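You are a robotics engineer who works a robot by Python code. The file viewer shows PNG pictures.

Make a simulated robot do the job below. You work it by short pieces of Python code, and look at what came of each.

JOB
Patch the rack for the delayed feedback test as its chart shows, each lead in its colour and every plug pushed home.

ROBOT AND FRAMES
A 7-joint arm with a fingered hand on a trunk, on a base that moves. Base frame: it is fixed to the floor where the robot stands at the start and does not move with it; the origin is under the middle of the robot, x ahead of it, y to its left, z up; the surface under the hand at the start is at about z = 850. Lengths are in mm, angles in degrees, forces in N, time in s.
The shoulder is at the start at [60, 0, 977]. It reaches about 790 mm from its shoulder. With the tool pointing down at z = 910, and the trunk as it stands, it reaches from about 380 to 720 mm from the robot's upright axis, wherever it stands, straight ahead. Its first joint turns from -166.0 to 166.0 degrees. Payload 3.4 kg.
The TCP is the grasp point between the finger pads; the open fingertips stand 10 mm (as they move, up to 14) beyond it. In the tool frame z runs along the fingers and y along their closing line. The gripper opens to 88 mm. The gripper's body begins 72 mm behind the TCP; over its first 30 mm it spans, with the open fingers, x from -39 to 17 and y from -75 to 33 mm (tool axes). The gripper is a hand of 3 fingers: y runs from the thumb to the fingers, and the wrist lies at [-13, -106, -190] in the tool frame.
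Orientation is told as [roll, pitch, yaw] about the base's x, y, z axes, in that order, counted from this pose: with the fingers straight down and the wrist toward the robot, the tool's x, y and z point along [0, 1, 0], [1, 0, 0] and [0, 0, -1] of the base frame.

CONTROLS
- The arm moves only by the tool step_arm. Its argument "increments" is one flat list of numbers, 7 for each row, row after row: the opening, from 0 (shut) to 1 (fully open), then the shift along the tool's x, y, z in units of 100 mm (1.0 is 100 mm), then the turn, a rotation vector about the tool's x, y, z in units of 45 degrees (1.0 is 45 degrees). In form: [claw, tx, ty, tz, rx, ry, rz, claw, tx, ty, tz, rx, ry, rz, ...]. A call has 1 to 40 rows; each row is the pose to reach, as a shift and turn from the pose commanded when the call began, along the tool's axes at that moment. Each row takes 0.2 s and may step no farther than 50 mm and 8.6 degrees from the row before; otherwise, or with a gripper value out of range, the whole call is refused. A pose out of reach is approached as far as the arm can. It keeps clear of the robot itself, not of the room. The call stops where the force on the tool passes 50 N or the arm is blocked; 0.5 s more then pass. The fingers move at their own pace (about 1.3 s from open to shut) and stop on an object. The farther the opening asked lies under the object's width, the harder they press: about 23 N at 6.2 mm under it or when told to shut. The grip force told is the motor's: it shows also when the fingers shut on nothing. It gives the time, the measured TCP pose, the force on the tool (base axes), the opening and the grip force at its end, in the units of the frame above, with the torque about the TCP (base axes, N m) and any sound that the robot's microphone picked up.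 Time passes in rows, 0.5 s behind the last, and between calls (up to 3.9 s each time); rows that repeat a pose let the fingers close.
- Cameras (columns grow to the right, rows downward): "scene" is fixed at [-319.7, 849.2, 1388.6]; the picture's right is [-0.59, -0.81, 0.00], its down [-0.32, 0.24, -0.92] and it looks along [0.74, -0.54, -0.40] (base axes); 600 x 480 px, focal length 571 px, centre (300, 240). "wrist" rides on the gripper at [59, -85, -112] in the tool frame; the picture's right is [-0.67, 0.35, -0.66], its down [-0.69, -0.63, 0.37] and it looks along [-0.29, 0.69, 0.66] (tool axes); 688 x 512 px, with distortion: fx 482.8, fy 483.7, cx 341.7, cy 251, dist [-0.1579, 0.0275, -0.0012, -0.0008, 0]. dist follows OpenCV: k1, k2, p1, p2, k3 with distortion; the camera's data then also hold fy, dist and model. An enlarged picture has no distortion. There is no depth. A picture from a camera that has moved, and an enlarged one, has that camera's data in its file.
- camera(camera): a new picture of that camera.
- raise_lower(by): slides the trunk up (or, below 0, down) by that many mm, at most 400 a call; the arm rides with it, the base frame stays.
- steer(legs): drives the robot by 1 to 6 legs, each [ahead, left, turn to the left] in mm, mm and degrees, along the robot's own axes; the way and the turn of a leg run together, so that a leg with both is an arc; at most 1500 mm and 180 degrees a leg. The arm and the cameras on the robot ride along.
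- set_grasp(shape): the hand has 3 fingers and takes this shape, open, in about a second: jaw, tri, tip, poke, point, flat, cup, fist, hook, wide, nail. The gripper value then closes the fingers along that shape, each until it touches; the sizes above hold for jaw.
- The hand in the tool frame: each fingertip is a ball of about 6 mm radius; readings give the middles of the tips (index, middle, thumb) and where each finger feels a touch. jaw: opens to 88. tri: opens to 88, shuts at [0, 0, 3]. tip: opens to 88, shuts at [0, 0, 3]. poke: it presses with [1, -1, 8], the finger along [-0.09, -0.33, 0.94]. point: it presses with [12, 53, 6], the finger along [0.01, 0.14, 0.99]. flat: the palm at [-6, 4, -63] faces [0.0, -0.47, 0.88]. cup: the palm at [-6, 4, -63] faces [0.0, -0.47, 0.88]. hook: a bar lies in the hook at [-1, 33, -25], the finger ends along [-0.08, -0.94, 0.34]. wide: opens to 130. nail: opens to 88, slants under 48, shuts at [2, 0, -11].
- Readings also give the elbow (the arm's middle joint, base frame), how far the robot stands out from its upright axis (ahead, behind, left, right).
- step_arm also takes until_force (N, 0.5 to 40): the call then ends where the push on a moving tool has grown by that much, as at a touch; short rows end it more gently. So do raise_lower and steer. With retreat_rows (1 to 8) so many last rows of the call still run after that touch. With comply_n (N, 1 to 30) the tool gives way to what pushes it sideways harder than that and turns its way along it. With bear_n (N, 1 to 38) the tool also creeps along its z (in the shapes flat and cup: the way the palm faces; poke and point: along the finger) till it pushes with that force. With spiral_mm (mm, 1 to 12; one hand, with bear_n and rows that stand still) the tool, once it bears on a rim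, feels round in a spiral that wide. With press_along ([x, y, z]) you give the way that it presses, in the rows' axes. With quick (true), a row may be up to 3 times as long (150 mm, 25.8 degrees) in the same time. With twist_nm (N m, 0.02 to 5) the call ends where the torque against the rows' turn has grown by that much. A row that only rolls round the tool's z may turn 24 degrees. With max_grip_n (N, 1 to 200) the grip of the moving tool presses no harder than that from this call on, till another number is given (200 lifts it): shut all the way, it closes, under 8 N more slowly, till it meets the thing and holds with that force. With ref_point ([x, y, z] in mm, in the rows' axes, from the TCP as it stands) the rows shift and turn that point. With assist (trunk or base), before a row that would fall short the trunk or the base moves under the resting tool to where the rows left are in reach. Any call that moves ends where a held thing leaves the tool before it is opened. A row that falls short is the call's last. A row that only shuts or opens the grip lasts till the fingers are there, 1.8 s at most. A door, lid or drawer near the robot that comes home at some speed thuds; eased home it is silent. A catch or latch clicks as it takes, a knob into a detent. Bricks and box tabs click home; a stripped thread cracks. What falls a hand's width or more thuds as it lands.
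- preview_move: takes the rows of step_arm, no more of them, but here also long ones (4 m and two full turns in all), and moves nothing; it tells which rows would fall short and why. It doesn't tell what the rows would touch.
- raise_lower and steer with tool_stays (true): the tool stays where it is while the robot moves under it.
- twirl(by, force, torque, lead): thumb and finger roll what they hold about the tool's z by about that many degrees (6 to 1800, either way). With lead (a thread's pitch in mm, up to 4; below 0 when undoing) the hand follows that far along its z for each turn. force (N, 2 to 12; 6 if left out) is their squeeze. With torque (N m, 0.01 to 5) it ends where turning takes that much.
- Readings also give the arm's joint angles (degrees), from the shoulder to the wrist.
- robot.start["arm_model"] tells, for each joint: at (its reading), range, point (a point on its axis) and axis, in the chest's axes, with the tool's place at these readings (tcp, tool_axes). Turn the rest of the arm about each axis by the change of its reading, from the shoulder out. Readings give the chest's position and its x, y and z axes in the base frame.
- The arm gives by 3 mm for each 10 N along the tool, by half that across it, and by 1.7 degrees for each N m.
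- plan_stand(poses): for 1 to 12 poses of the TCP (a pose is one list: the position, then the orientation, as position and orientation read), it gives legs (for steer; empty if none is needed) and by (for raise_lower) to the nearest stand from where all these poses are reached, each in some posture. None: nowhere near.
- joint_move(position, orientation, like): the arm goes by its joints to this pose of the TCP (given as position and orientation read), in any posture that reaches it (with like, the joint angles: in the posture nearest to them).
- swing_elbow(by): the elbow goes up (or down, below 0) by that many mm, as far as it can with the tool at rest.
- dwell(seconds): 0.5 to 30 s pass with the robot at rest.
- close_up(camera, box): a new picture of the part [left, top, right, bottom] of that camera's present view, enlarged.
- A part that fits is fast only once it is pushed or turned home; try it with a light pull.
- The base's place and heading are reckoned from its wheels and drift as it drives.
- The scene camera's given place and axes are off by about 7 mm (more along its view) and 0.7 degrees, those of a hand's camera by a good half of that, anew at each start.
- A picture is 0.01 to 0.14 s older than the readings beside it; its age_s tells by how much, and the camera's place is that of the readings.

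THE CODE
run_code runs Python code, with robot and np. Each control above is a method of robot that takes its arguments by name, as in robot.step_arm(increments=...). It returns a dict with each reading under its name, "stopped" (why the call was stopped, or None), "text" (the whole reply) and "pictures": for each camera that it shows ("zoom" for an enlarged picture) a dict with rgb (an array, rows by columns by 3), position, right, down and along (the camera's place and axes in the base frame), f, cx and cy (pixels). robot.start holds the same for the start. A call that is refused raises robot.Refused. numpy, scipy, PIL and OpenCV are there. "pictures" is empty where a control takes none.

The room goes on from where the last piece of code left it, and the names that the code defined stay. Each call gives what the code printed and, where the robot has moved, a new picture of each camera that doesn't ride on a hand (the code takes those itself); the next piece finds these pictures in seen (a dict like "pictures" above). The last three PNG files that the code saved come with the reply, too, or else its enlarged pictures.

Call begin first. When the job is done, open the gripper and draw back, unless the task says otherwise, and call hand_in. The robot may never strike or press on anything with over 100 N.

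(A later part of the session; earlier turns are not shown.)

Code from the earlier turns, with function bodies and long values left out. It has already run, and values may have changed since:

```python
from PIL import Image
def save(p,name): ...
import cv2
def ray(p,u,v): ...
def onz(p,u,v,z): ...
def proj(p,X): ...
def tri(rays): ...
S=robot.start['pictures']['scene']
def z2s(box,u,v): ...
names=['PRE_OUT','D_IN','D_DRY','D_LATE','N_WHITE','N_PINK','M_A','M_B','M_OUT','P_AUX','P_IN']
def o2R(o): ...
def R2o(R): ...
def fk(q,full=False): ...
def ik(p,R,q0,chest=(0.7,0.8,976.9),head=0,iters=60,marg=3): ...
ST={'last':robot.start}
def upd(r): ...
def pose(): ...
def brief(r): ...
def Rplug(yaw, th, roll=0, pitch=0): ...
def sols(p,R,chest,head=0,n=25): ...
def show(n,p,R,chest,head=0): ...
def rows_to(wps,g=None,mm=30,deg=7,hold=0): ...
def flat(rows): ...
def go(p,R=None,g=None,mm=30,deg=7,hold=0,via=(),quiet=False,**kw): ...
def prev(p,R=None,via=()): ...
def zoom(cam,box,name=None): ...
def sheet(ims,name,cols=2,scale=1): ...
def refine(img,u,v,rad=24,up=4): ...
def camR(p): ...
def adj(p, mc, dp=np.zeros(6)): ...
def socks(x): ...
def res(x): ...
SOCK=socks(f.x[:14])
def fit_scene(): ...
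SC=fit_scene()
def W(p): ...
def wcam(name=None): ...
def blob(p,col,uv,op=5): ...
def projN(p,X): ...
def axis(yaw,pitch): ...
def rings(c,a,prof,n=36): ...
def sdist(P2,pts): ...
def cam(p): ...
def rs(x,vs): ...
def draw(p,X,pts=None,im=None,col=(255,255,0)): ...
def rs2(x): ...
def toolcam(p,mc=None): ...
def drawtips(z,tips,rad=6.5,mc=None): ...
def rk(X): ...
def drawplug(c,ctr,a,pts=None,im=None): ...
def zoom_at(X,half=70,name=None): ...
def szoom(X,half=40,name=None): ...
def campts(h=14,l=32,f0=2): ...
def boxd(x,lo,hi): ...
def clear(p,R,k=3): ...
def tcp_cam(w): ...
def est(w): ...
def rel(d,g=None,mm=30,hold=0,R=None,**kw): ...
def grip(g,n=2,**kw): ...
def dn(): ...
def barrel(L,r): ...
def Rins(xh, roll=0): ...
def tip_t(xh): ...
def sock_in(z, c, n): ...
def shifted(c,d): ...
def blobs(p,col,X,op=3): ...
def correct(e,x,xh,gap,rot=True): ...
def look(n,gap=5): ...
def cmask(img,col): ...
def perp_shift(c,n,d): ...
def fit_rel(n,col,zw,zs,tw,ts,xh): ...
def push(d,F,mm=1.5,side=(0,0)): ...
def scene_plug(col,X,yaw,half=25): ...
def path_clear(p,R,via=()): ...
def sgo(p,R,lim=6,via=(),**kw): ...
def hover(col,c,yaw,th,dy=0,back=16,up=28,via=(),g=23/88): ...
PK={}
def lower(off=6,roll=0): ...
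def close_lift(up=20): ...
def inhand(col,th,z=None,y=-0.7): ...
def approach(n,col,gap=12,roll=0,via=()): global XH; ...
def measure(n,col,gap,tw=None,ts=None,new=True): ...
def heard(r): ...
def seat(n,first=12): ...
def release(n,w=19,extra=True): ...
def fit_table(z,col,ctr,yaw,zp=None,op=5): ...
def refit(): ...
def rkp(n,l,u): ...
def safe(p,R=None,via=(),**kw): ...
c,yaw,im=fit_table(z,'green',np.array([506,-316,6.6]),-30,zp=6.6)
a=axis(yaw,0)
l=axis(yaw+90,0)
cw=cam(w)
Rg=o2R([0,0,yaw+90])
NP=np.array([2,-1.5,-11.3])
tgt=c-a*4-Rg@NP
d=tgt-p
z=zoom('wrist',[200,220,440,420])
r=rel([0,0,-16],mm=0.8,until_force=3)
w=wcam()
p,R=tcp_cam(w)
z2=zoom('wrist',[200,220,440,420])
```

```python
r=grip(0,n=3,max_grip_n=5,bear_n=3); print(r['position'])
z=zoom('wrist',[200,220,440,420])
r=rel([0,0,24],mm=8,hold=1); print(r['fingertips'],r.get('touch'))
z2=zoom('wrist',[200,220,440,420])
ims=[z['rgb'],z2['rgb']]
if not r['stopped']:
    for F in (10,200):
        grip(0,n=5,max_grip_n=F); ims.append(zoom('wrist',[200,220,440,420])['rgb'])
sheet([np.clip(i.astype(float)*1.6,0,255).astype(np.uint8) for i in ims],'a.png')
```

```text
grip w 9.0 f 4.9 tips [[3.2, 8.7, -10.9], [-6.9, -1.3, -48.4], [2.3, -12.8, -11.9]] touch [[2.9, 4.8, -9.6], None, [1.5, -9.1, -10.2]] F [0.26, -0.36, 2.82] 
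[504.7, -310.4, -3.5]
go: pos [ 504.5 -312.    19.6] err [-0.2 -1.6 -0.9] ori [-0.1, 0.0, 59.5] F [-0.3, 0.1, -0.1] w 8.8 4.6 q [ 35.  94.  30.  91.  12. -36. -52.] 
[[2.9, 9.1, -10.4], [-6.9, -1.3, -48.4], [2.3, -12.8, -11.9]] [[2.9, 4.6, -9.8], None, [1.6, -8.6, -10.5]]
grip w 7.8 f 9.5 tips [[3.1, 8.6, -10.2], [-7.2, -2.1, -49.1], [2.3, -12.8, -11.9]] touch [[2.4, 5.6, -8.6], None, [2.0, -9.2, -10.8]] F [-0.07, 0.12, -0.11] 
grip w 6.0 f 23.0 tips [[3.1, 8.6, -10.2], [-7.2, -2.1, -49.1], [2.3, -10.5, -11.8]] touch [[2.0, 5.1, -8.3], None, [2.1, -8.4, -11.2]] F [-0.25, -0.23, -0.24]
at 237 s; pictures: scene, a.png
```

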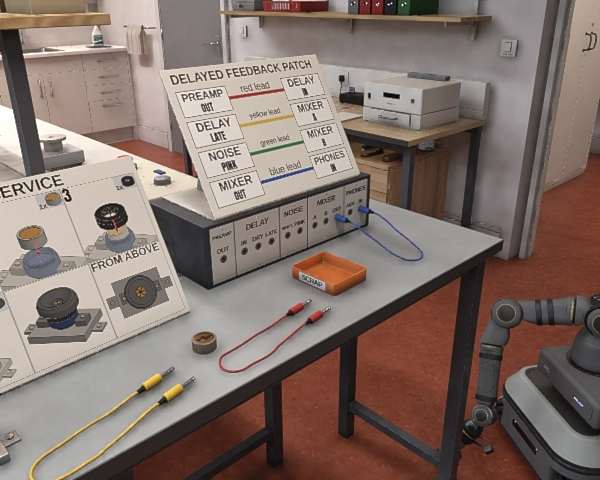

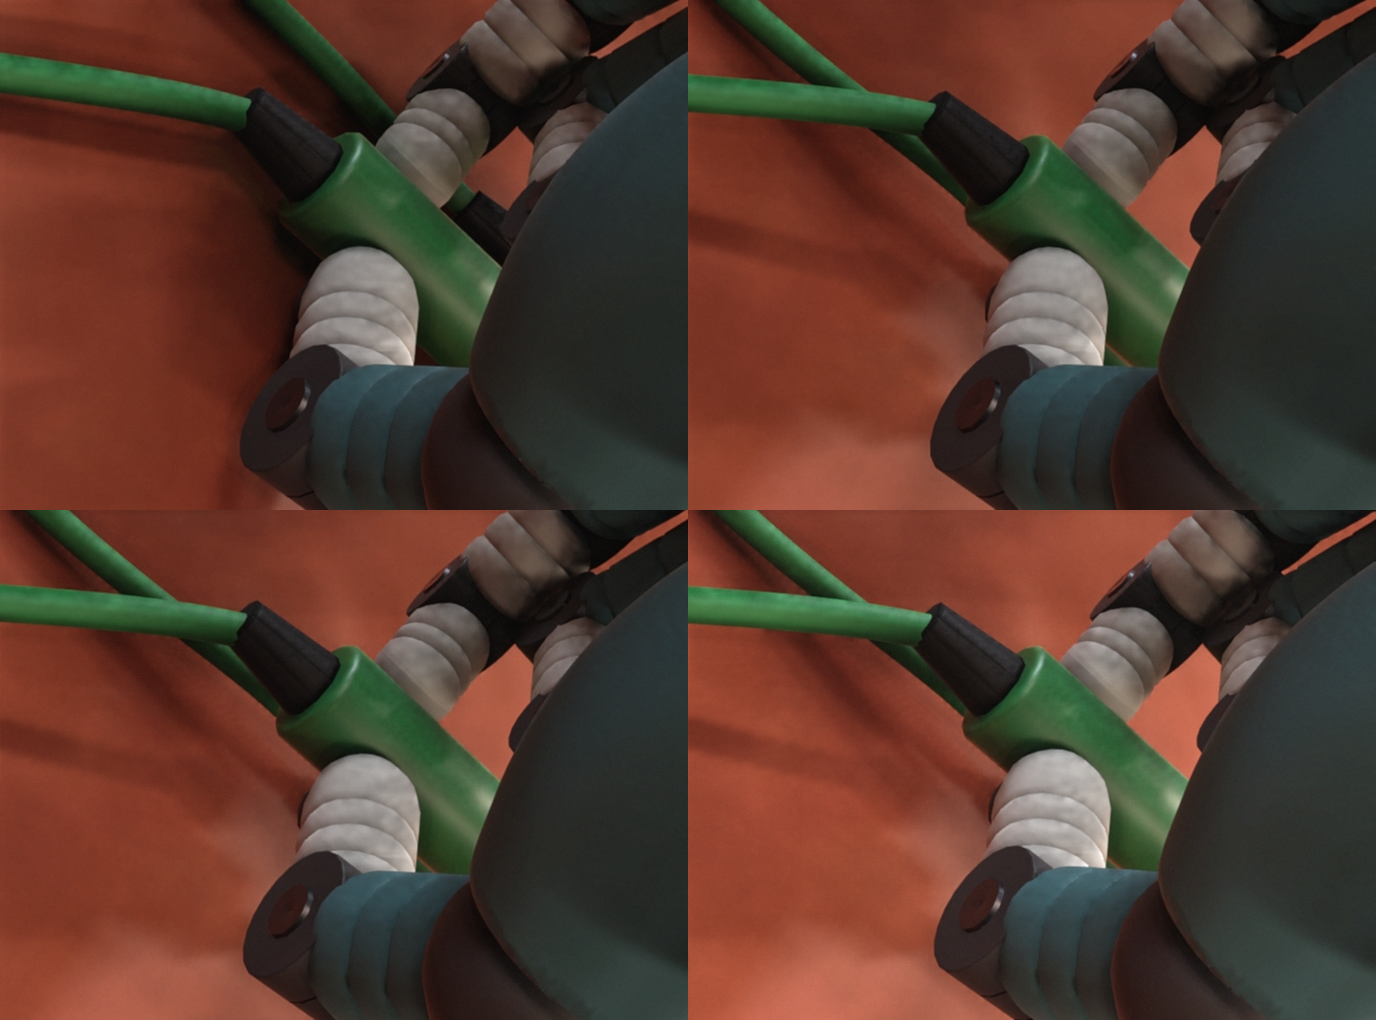

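```python
def hold_pic():
    r=ST['last']; print('hold',r['gripper_width'],r['finger_force'],r.get('touch'),r['stopped'] or '',heard(r))
    return np.clip(zoom('wrist',[200,220,440,420])['rgb'].astype(float)*1.3,0,255).astype(np.uint8)
ims=[]
r=safe((600,-400,130),o2R([0,0,45]),mm=12,deg=3)
ims.append(wcam()['rgb'])
if r and not r['stopped']:
    r=upd(robot.raise_lower(by=200)); ims.append(wcam()['rgb'])
    if not r['stopped']:
        r=upd(robot.raise_lower(by=200)); ims.append(hold_pic())
ims.append(szoom(np.array([570,-370,300]),110)['rgb'])
sheet(ims,'a.png'); print(r['position'])
```

```text
go: pos [ 599.6 -399.5  131.3] err [-0.4  0.5  1.3] ori [0.0, 0.2, 45.1] F [-0.7, -0.2, -0.3] w 5.9 23.1 q [ 54.  69.  30. 114.  16. -35. -49.] 
hold 5.9 23.2 [[1.5, 4.3, -8.3], None, [2.2, -9.7, -11.6]]  []
[601.0, -399.3, 530.1]
at 249 s; pictures: scene, a.png
```

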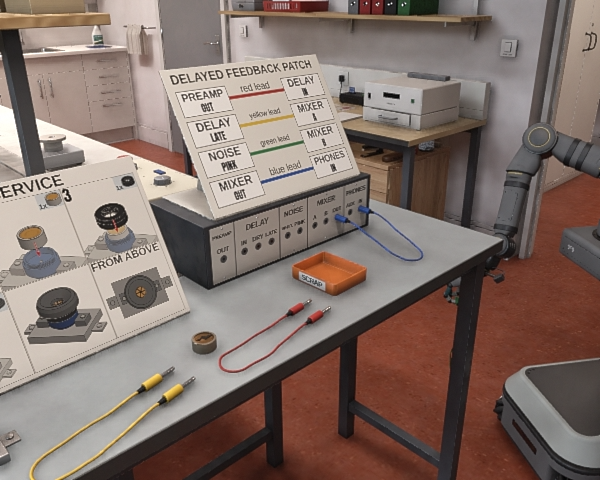

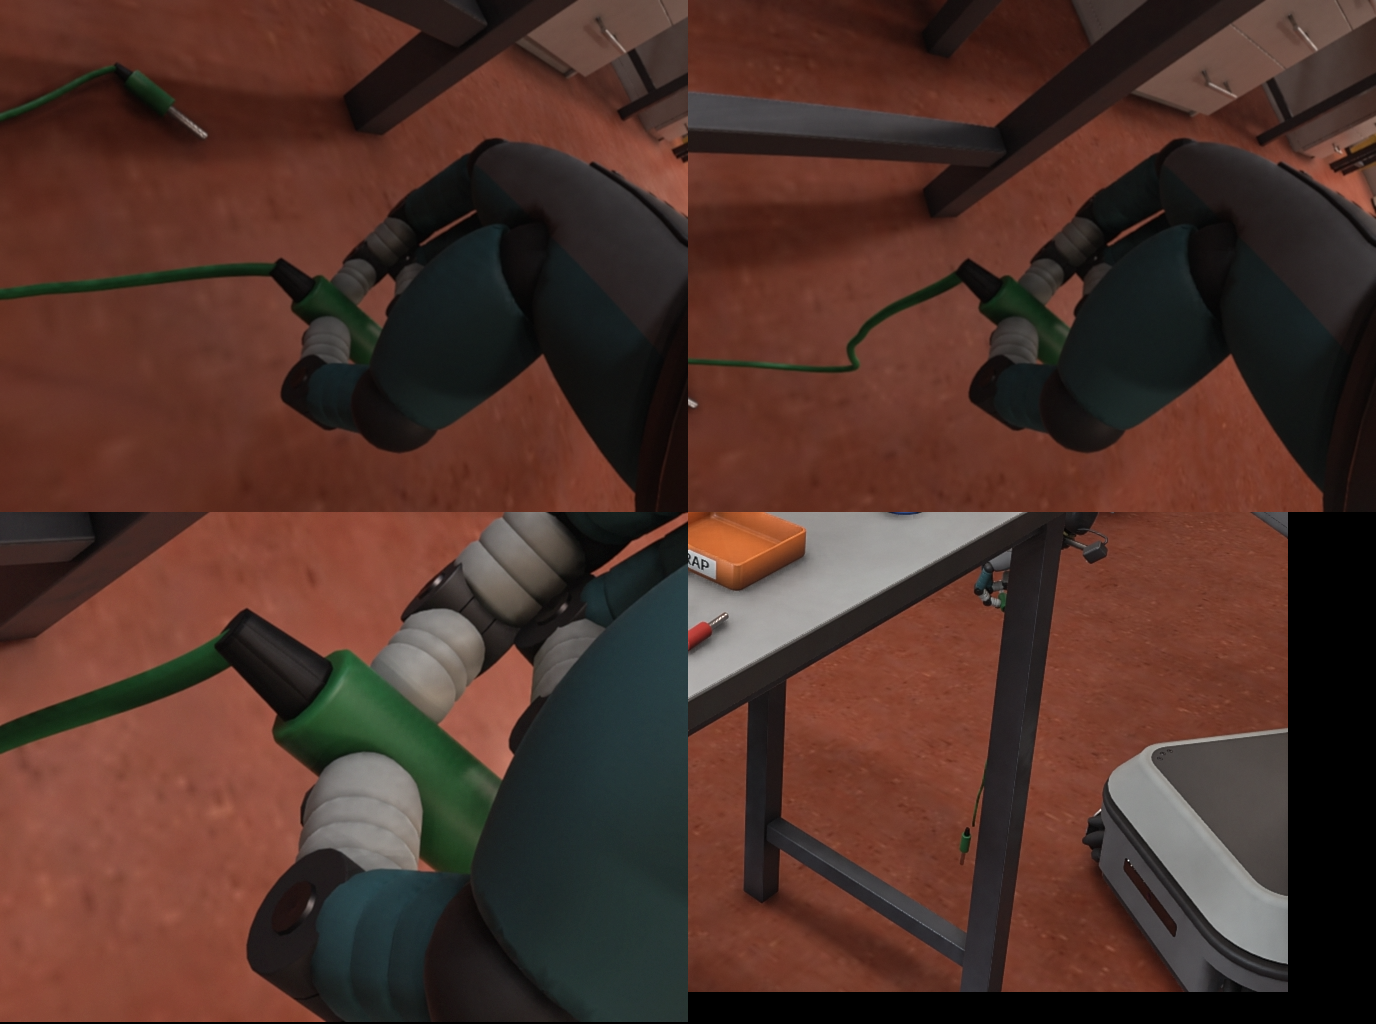

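```python
r=upd(robot.steer(legs=[[0,0,-63.6]])); print(r['stopped'],r['robot x, y, heading'],r['position'],r['orientation'])
assert not r['stopped']
r=upd(robot.raise_lower(by=170)); print(r['stopped'],r['position'],r['trunk travel left (down, up)'])
assert not r['stopped']
bx_,by_,hd=r['robot x, y, heading']
Rc=o2R([0,-22,0]); print(Rc[:,2])
P1=(bx_+490,by_,1000); P2=(bx_+490,by_,1370)
print(ik(P2,Rc,r['joint angles'],chest=r['chest position']))
r=safe(P1,o2R([0,-10,0]),mm=15,deg=3)
ims=[hold_pic()]
if r and not r['stopped']:
    r=safe(P2,Rc,mm=15,deg=3,hold=2); ims.append(hold_pic())
sheet(ims,'a.png')
```

```text
None [284.4, -744.8, -0.5] [732.5, -879.6, 531.8] [0.0, 0.1, -19.0]
None [732.2, -880.2, 700.6] [-572.0, 18.0]
[ 0.37  0.   -0.93]
(array([ 59.47, -15.96,  41.36,  79.31,  26.83,  55.23, -16.8 ]), True)
go: pos [ 773.8 -743.7 1000.2] err [-0.6  1.1  0.2] ori [-0.1, -10.0, 0.4] F [0.2, 0.6, -0.4] w 6.1 23.2 q [ 50.   4.  48. 131.  40.  -0. -44.] 
hold 6.1 23.2 [[1.1, 4.1, -8.1], None, [1.7, -9.0, -11.4]]  []
go: pos [ 773.5 -746.1 1369.2] err [-0.9 -1.3 -0.8] ori [0.1, -22.2, -0.2] F [-0.4, 0.0, -0.4] w 6.0 23.1 q [ 57. -16.  40.  80.  26.  55. -17.] 
hold 6.0 23.1 [[1.2, 3.9, -7.7], None, [1.0, -8.5, -10.0]]  []
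at 273 s; pictures: scene, a.png
```

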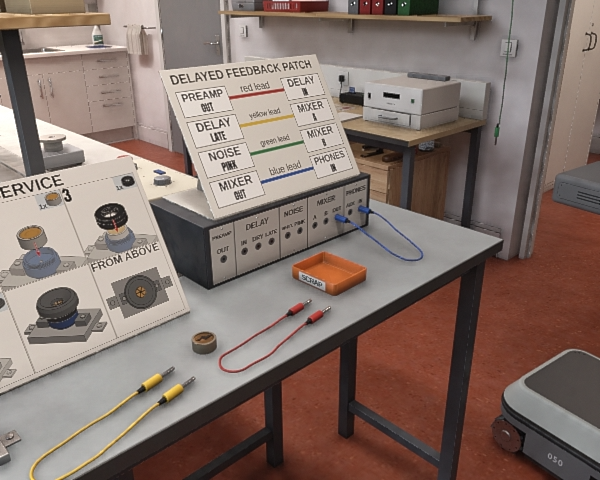

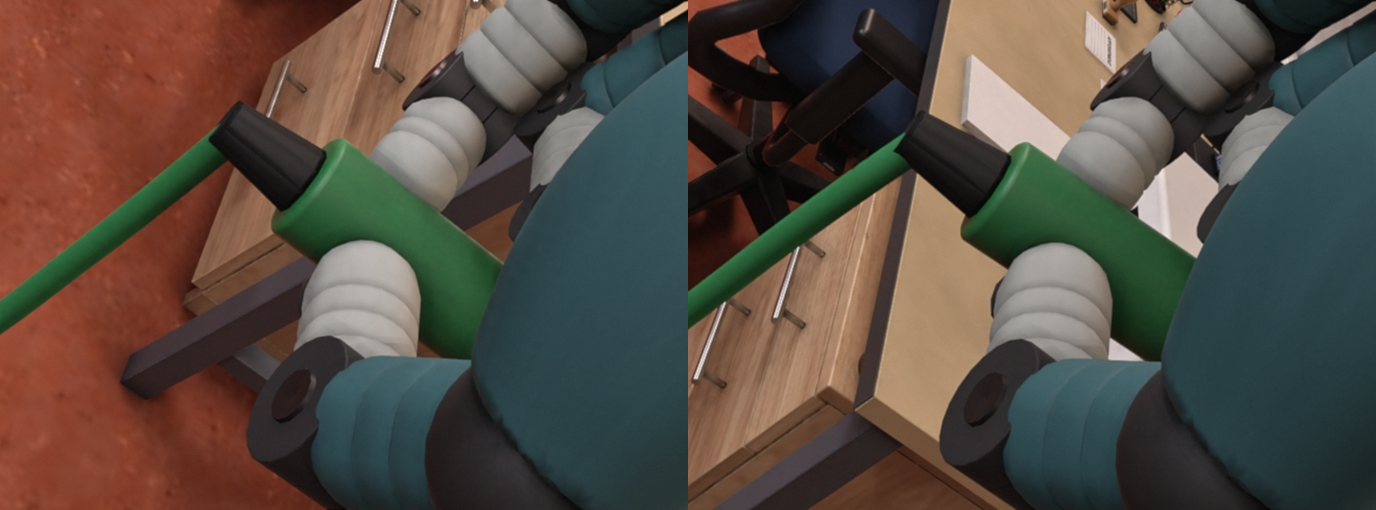

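```python
o,d=ray(adj(S,SC),496,146); t=(np.array([765,-715])-o[:2])@d[:2]/(d[:2]@d[:2]); tipz=(o+d*t); print(tipz)
assert tipz[2]>895
r=upd(robot.steer(legs=[[-300,0,0],[0,790,0]])); print(r['stopped'],r['robot x, y, heading'],r['position'],r['orientation'])
ims=[hold_pic(),szoom(np.array([500,70,940]),80)['rgb']]
sheet(ims,'a.png')
```

```text
[ 755.48 -721.5   929.41]
None [-16.3, 52.2, -0.6] [476.9, 51.4, 1369.4] [0.1, -22.2, 0.0]
hold 5.7 23.0 [[1.2, 5.0, -9.3], None, [2.8, -8.3, -10.0]]  []
at 285 s; pictures: scene, a.png
```

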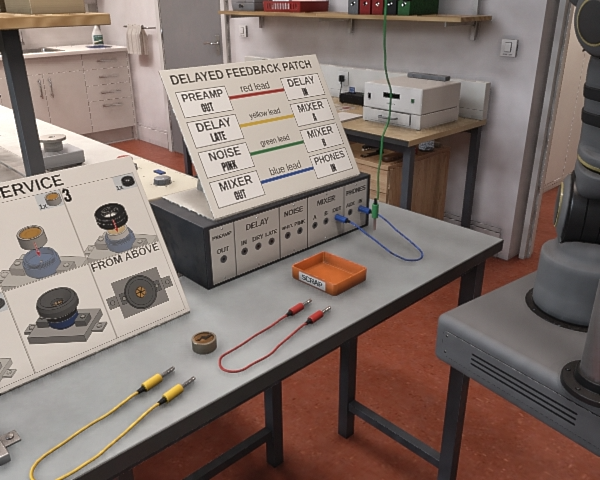

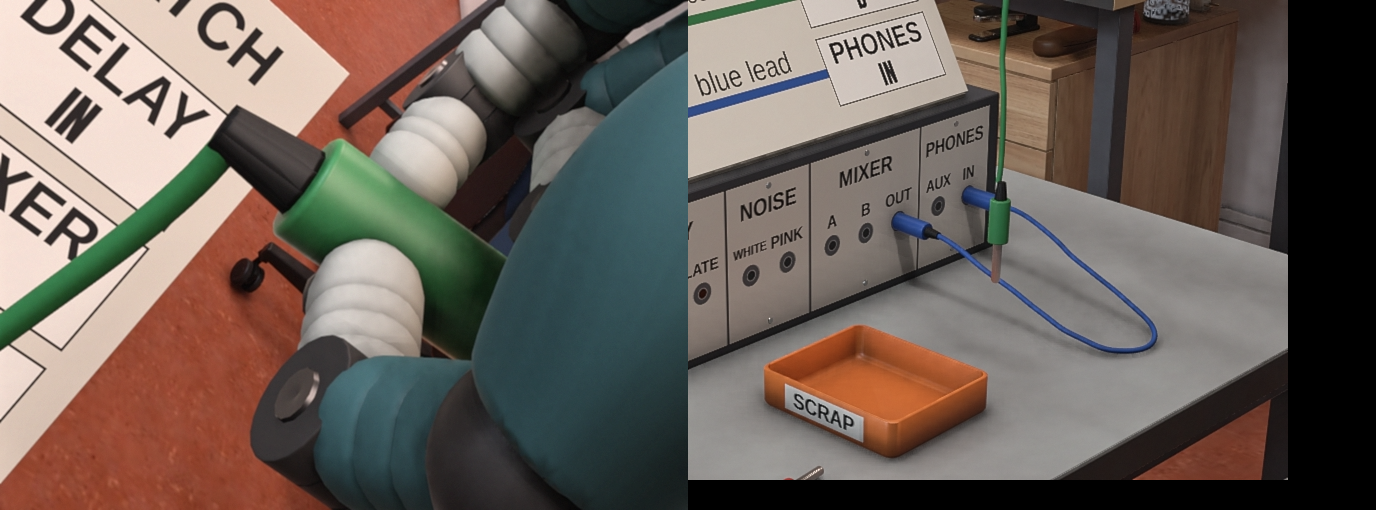

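```python
w=wcam(); im=w['rgb'].copy(); cw=cam(w)
for n in names:
    uv=proj(cw,SOCK[n]); cv2.circle(im,tuple(int(x) for x in uv),2,(0,255,0),-1)
Image.fromarray(im).save('a.png')
s=szoom(np.array([480,90,950]),40,'b.png')
print(proj(cw,(480,90,930)))
```

```text
[-119.3   563.09]
at 290 s; pictures: a.png, b.png
```

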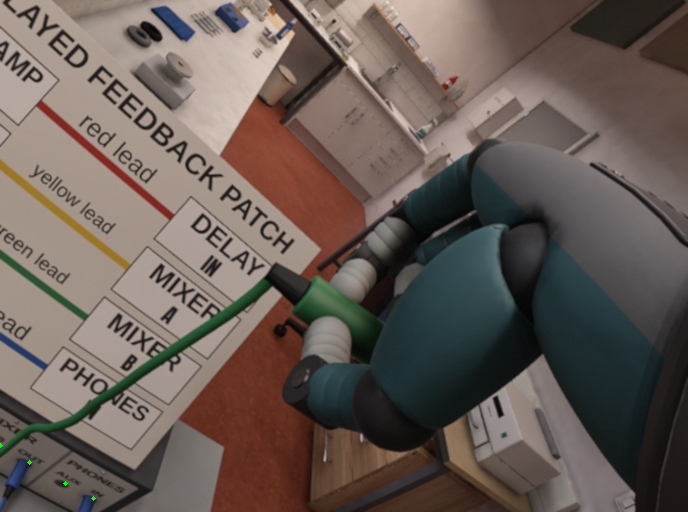

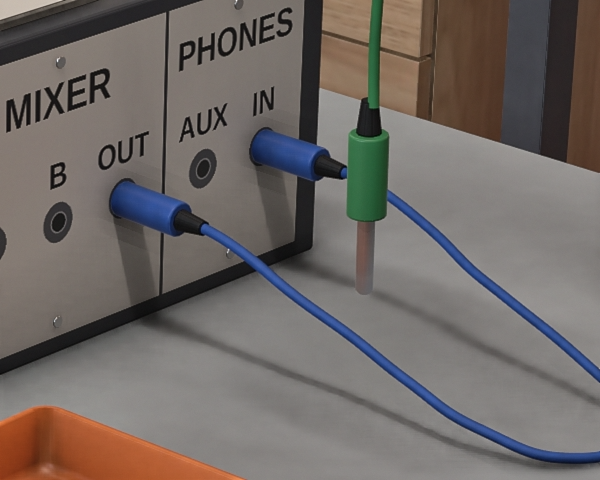

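```python
ims=[]
def step(p,R,mm=10,X=(540,90,900),half=75):
    r=safe(p,R,mm=mm,deg=4,hold=2)
    assert r and not r['stopped']
    ims.append(szoom(np.array(X,float),half)['rgb']); return r
step((585,62,1325),Rc)
step((585,62,1293),Rc,mm=5)
step((520,56,1240),Rc,mm=8)
sheet(ims,'a.png')
```

```text
go: pos [ 585.3   62.1 1325.3] err [0.3 0.1 0.3] ori [0.1, -22.1, 0.0] F [-0.1, 0.0, -0.7] w 5.7 23.2 q [ 43.  15.  55.  66. -22.  47.  10.] 
go: pos [ 584.6   61.8 1293.1] err [-0.4 -0.2  0.1] ori [-0.4, -21.8, 0.2] F [0.4, 0.1, -0.6] w 5.7 22.9 q [ 46.  12.  55.  74. -19.  40.  10.] 
go: pos [ 521.1   57.5 1239.4] err [ 1.1  1.5 -0.6] ori [0.4, -22.0, -0.2] F [0.4, -0.2, -1.0] w 5.7 23.0 q [ 58. -14.  47. 102.  32.  31. -24.]
at 305 s; pictures: scene, a.png
```

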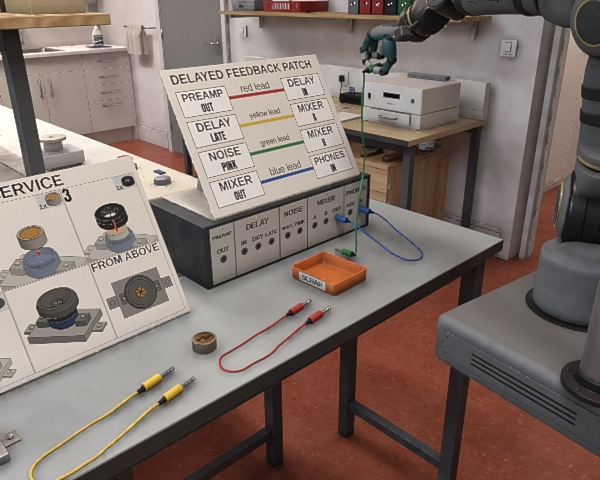

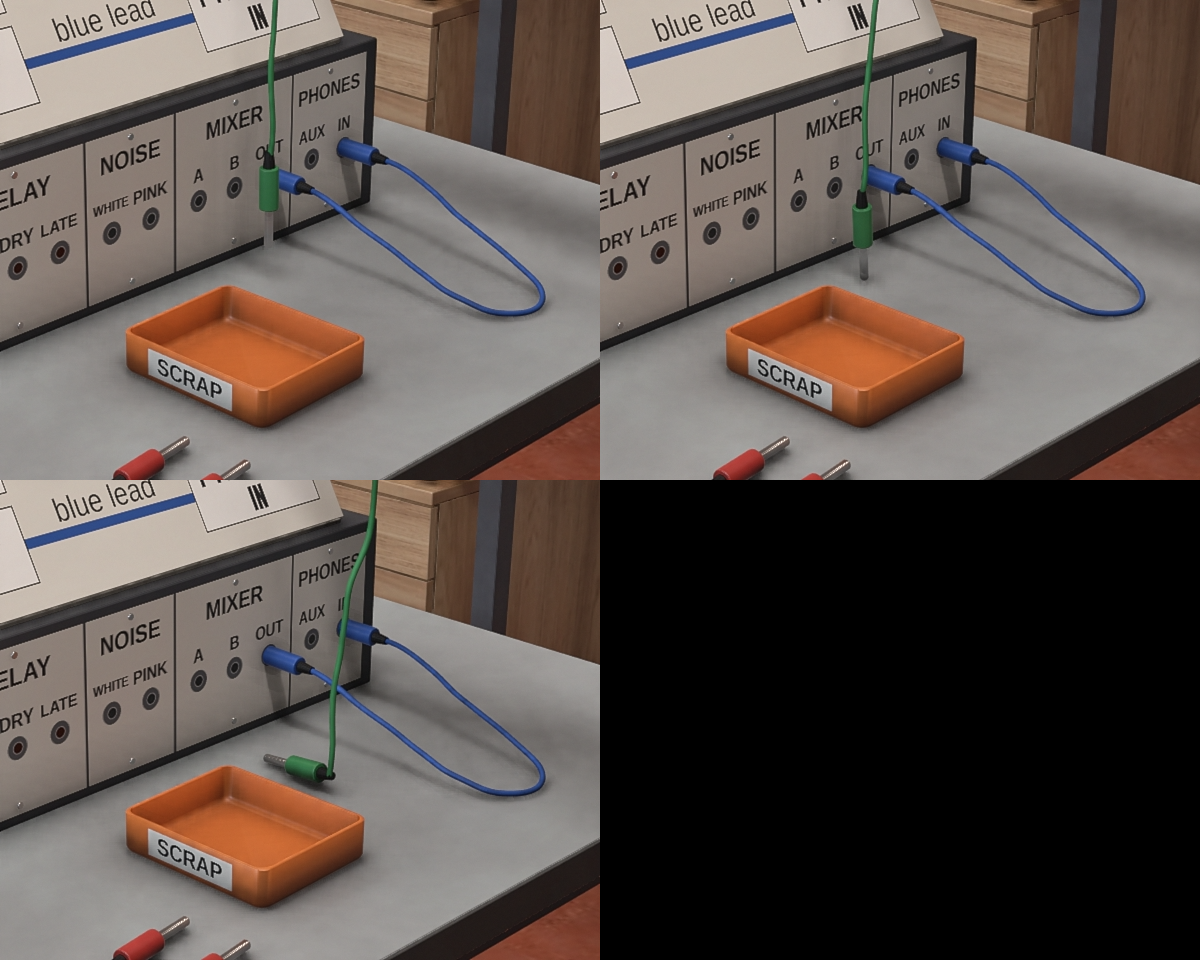

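```python
ims=[]
step((465,58,1110),o2R([0,-10,40]),mm=12,X=(500,90,920),half=85)
step((490,60,990),o2R([0,0,85]),mm=12,X=(500,90,920),half=85)
step((535,62,930),o2R([0,0,97]),mm=10,X=(500,90,920),half=85)
ims.append(wcam()['rgb'])
sheet(ims,'a.png')
```

```text
go: pos [ 464.2   56.2 1109.5] err [-0.8 -1.8 -0.5] ori [0.1, -10.0, 39.8] F [0.3, -0.1, 0.1] w 5.7 23.3 q [ 45.  -0.  28. 112.  52.  52. -84.] 
go: pos [492.   60.3 991.1] err [2.  0.3 1.1] ori [-0.1, 0.3, 85.1] F [0.1, -0.6, -0.6] w 5.7 23.1 q [  32.   36.   28.   86.   23.   67. -104.] 
go: pos [532.6  63.7 929.7] err [-2.4  1.7 -0.3] ori [0.1, -0.2, 96.8] F [0.7, -0.5, 0.6] w 5.3 23.1 q [  25.   56.   26.   64.   15.   74. -110.]
at 316 s; pictures: scene, a.png
```

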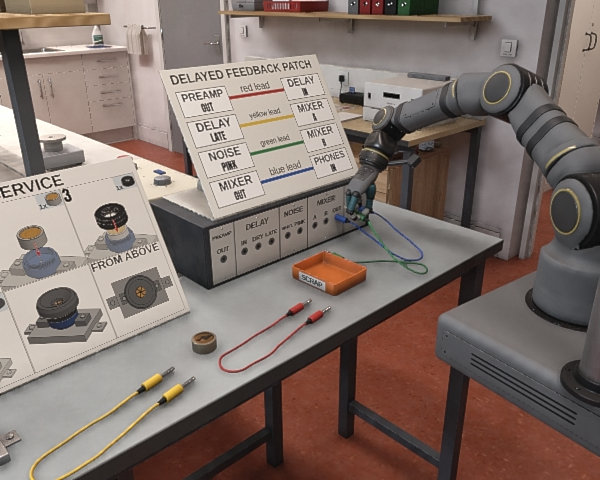

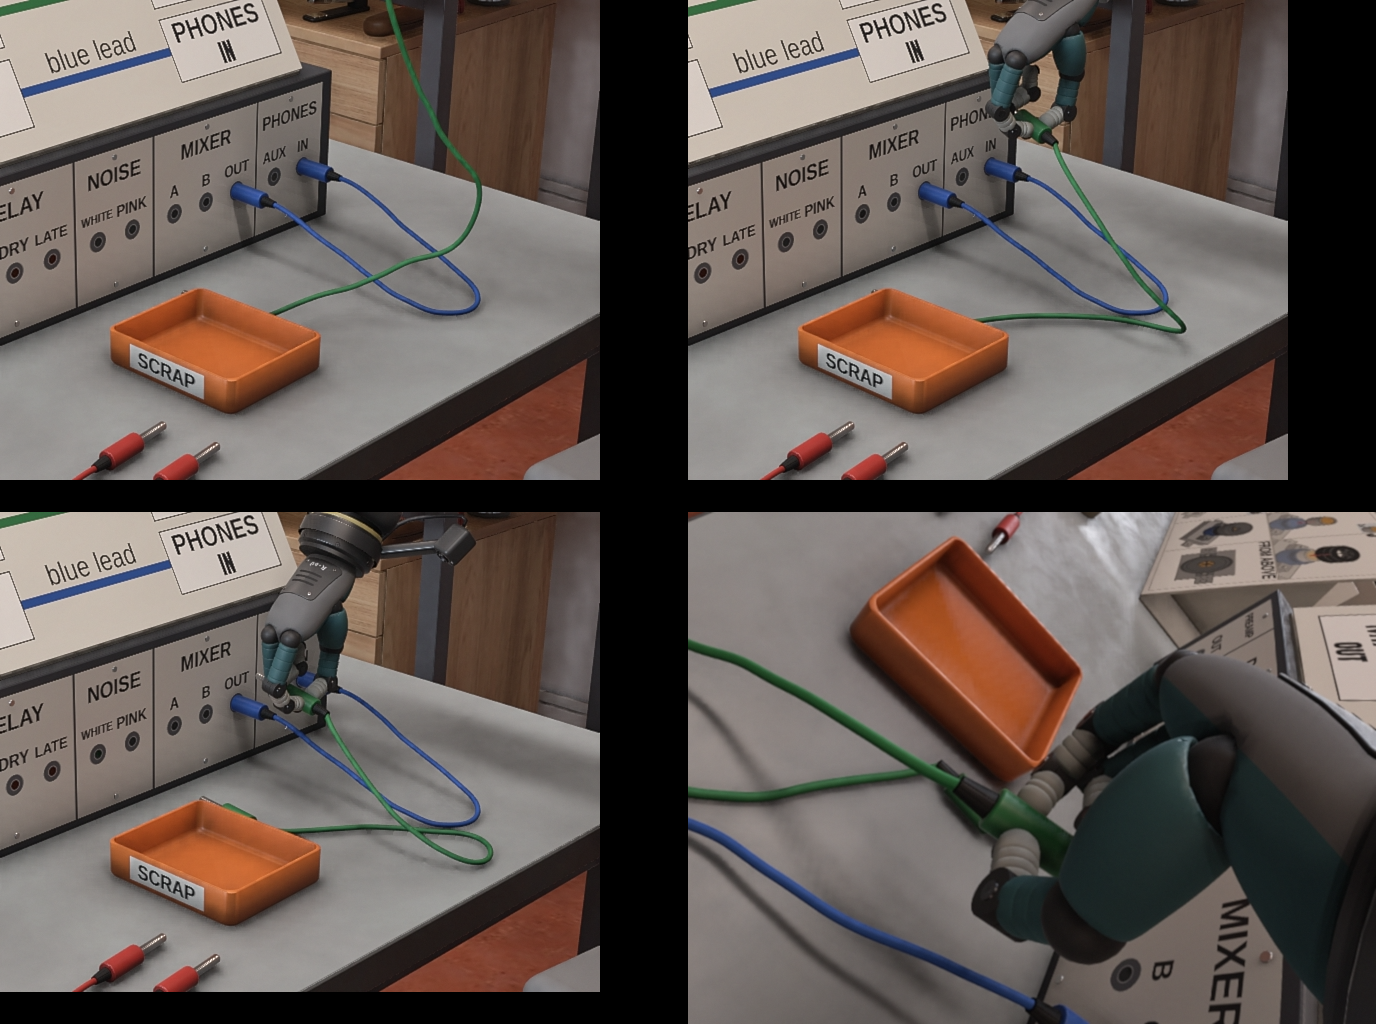

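```python
ims=[]
Rn=o2R([0,0,97])
p=rkp(-75,-240,20); print(p)
step(rkp(-80,-235,25),Rn,mm=8,X=(500,90,890),half=70)
step(rkp(-80,-180,12),Rn,mm=8,X=(500,90,890),half=70)
ims.append(wcam()['rgb'])
sheet(ims,'a.png')
```

```text
[550.15 112.32 925.68]
go: pos [544.6 115.8 930.5] err [ 0.01 -0.89 -0.18] ori [0.3, 0.1, 97.1] F [-0.2, 0.0, 0.2] w 5.3 22.9 q [  19.   57.   27.   61.   15.   72. -105.] 
go: pos [539.1 171.7 917.9] err [1.03 0.39 0.22] ori [-0.5, 0.0, 97.2] F [0.3, 0.1, 0.1] w 5.2 22.6 q [  14.   56.   28.   66.   15.   65. -102.]
at 320 s; pictures: scene, a.png
```

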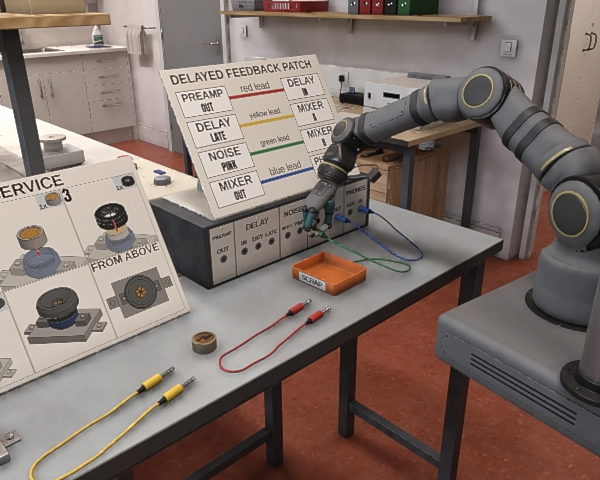

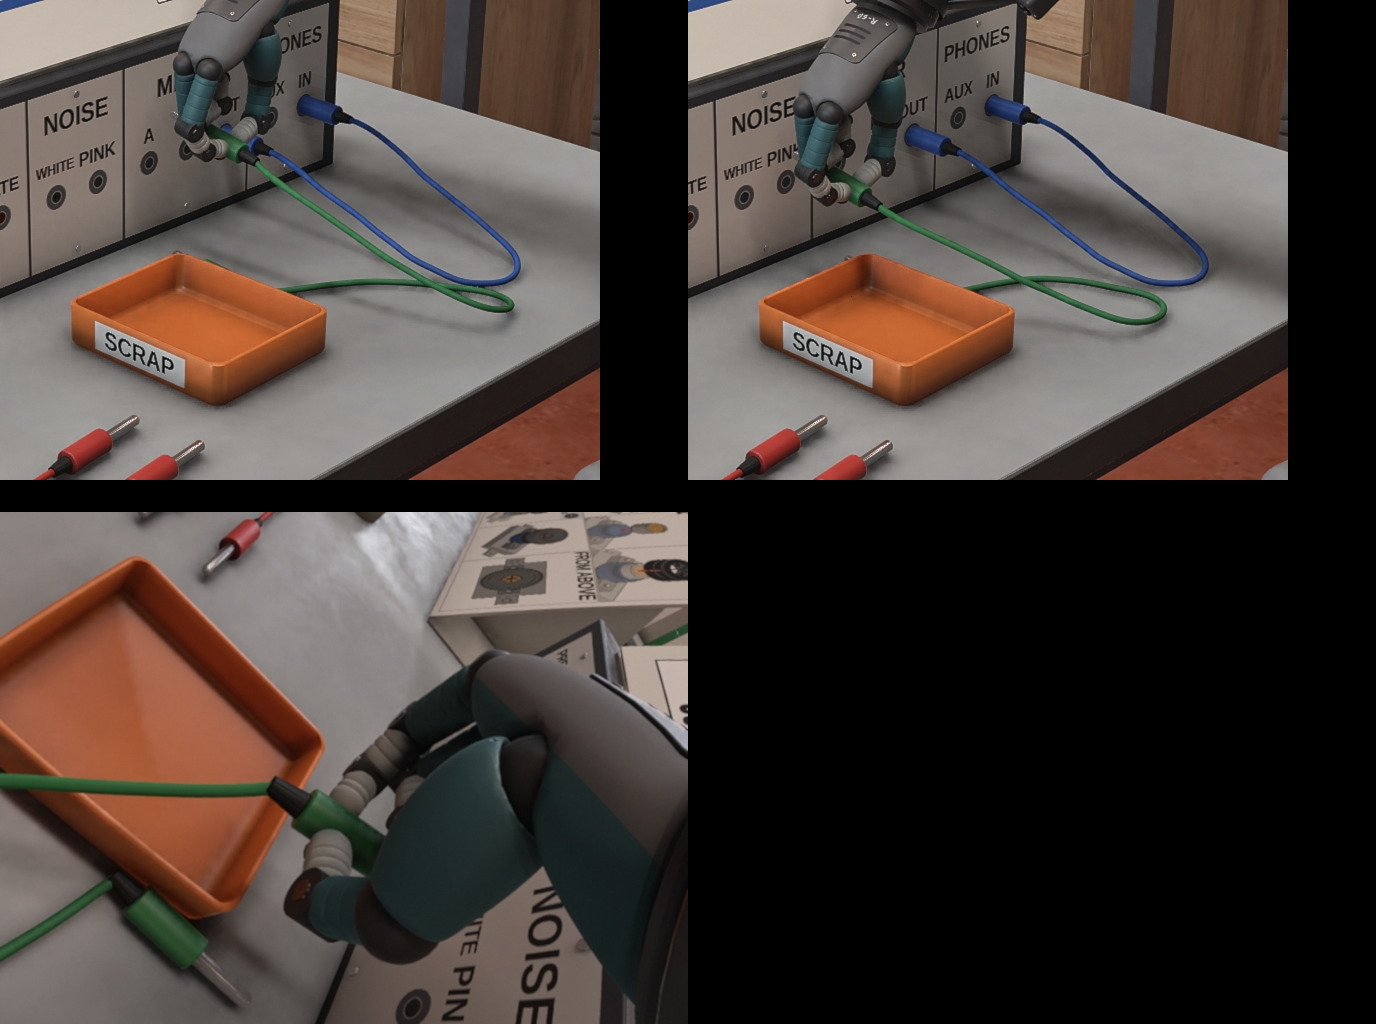

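```python
ims=[]
step(rkp(-85,-200,80),Rn,mm=10,X=(500,70,900),half=70)
step(rkp(-90,-370,70),Rn,mm=10,X=(500,70,900),half=70)
step(rkp(-90,-370,18),Rn,mm=8,X=(500,70,900),half=70)
step(rkp(-90,-285,10),Rn,mm=8,X=(500,70,900),half=70)
sheet(ims,'a.png'); w=wcam('b.png')
```

```text
go: pos [535.6 151.2 985.6] err [ 0.13  0.35 -0.08] ori [0.1, 0.1, 97.2] F [0.0, 0.7, -0.2] w 5.2 23.1 q [ 17.  50.  29.  64.  16.  74. -99.] 
go: pos [549.6 -19.9 976.2] err [-1.08 -1.36  0.52] ori [0.2, 0.0, 96.7] F [0.1, -0.9, -0.6] w 5.3 23.1 q [  27.   64.   25.   39.   12.   93. -111.] 
go: pos [550.5 -17.2 923.4] err [-0.18  1.34 -0.28] ori [-0.2, -0.4, 96.8] F [0.9, -0.7, 0.5] w 5.3 22.7 q [  27.   68.   24.   42.   12.   88. -114.] 
go: pos [541.3  65.9 915.9] err [0.71 0.04 0.22] ori [0.2, 0.1, 97.3] F [-0.4, -0.3, -0.3] w 5.3 23.0 q [  24.   59.   26.   60.   13.   74. -110.]
at 332 s; pictures: scene, a.png, b.png
```

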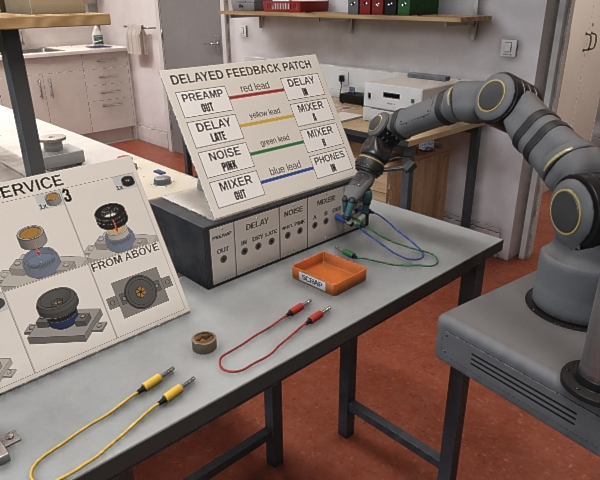

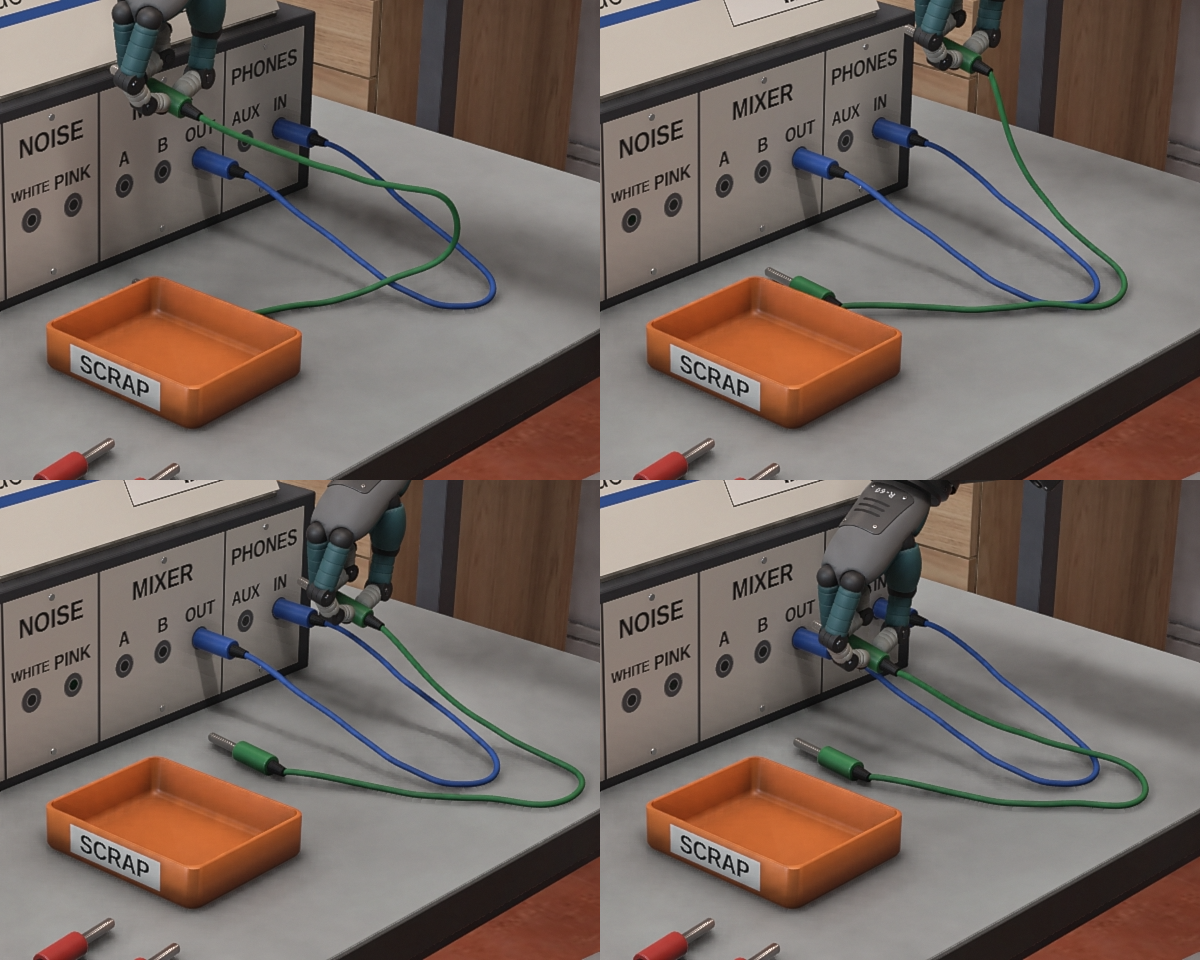

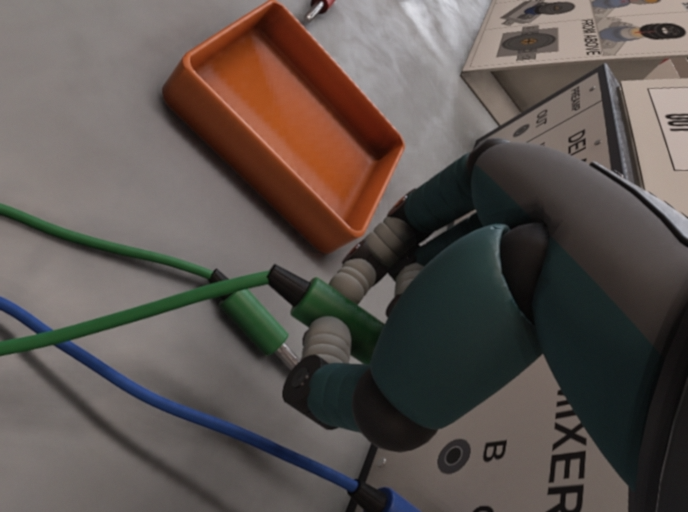

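```python
ims=[]
step(rkp(-122,-292,-30),Rn,mm=8,X=(500,70,880),half=60)
ims.append(wcam()['rgb'])
r=rel([0,0,-32],mm=1.2,until_force=2)
ims.append(szoom(np.array([500,70,880.]),60)['rgb']); ims.append(wcam()['rgb'])
sheet(ims,'a.png')
```

```text
go: pos [509.1  52.9 874.5] err [-0.55 -2.21 -1.18] ori [-0.1, 0.4, 97.2] F [0.9, 0.4, -0.6] w 5.3 22.7 q [  28.   57.   27.   74.   14.   66. -115.] 
go: pos [508.9  54.6 858. ] err [-0.2  1.7 15.5] ori [-0.3, 0.2, 96.8] F [-0.1, 0.0, 0.0] w 4.5 23.3 q [  28.   59.   26.   73.   14.   64. -116.] stopped in row 17: the force on the tool changed by as much as was asked; the commanded pose now lies on the row's line, as far along as the tool got
at 337 s; pictures: scene, a.png
```

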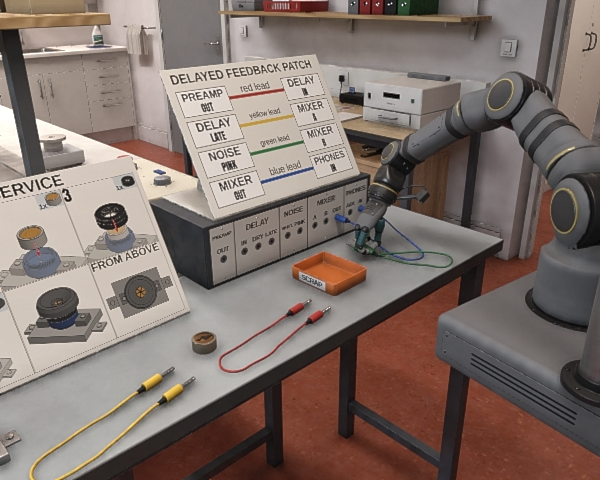

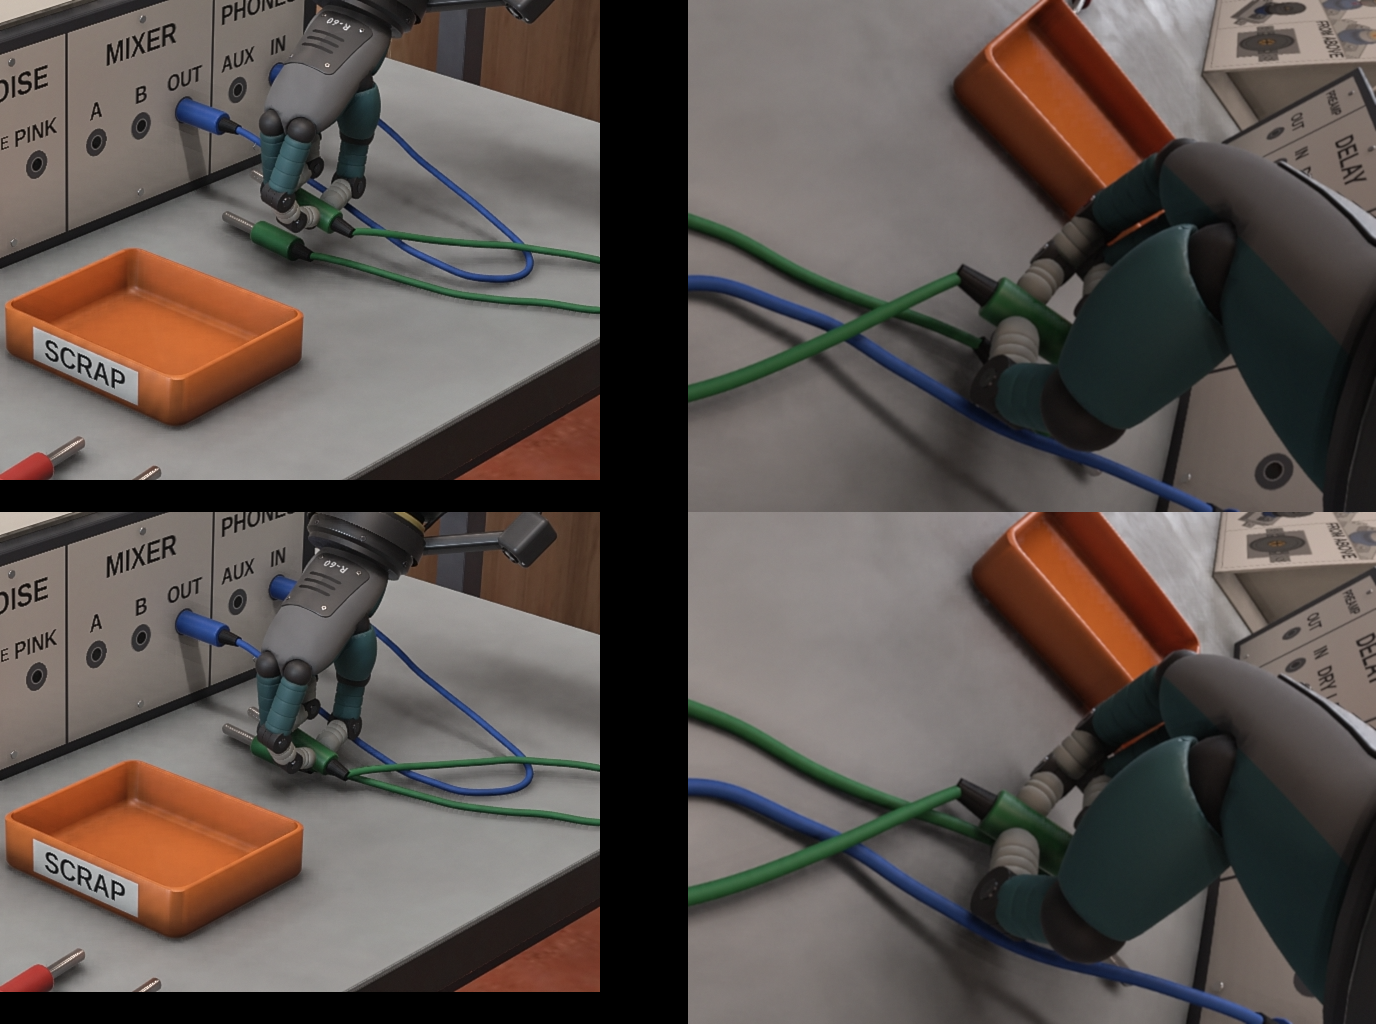

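```python
ims=[]
rel([0,0,8],mm=4,quiet=True)
step(rkp(-150,-262,-40),Rn,mm=6,X=(480,70,880),half=65)
r=rel([0,0,-24],mm=1.2,until_force=2)
ims.append(szoom(np.array([480,70,880.]),65)['rgb']); ims.append(wcam()['rgb'])
sheet(ims,'a.png')
```

```text
go: pos [478.3  81.3 866.2] err [ 0.01 -0.28  0.52] ori [0.3, -0.3, 97.3] F [0.1, 0.5, 0.7] w 4.5 23.1 q [  30.   52.   29.   86.   15.   58. -116.] 
go: pos [478.7  82.  849.9] err [0.4 0.7 7.7] ori [0.3, -0.2, 97.3] F [0.6, 0.1, 0.9] w 4.6 22.6 q [  29.   55.   28.   85.   15.   57. -117.] stopped in row 16: the force on the tool changed by as much as was asked; the commanded pose now lies on the row's line, as far along as the tool got
at 344 s; pictures: scene, a.png
```

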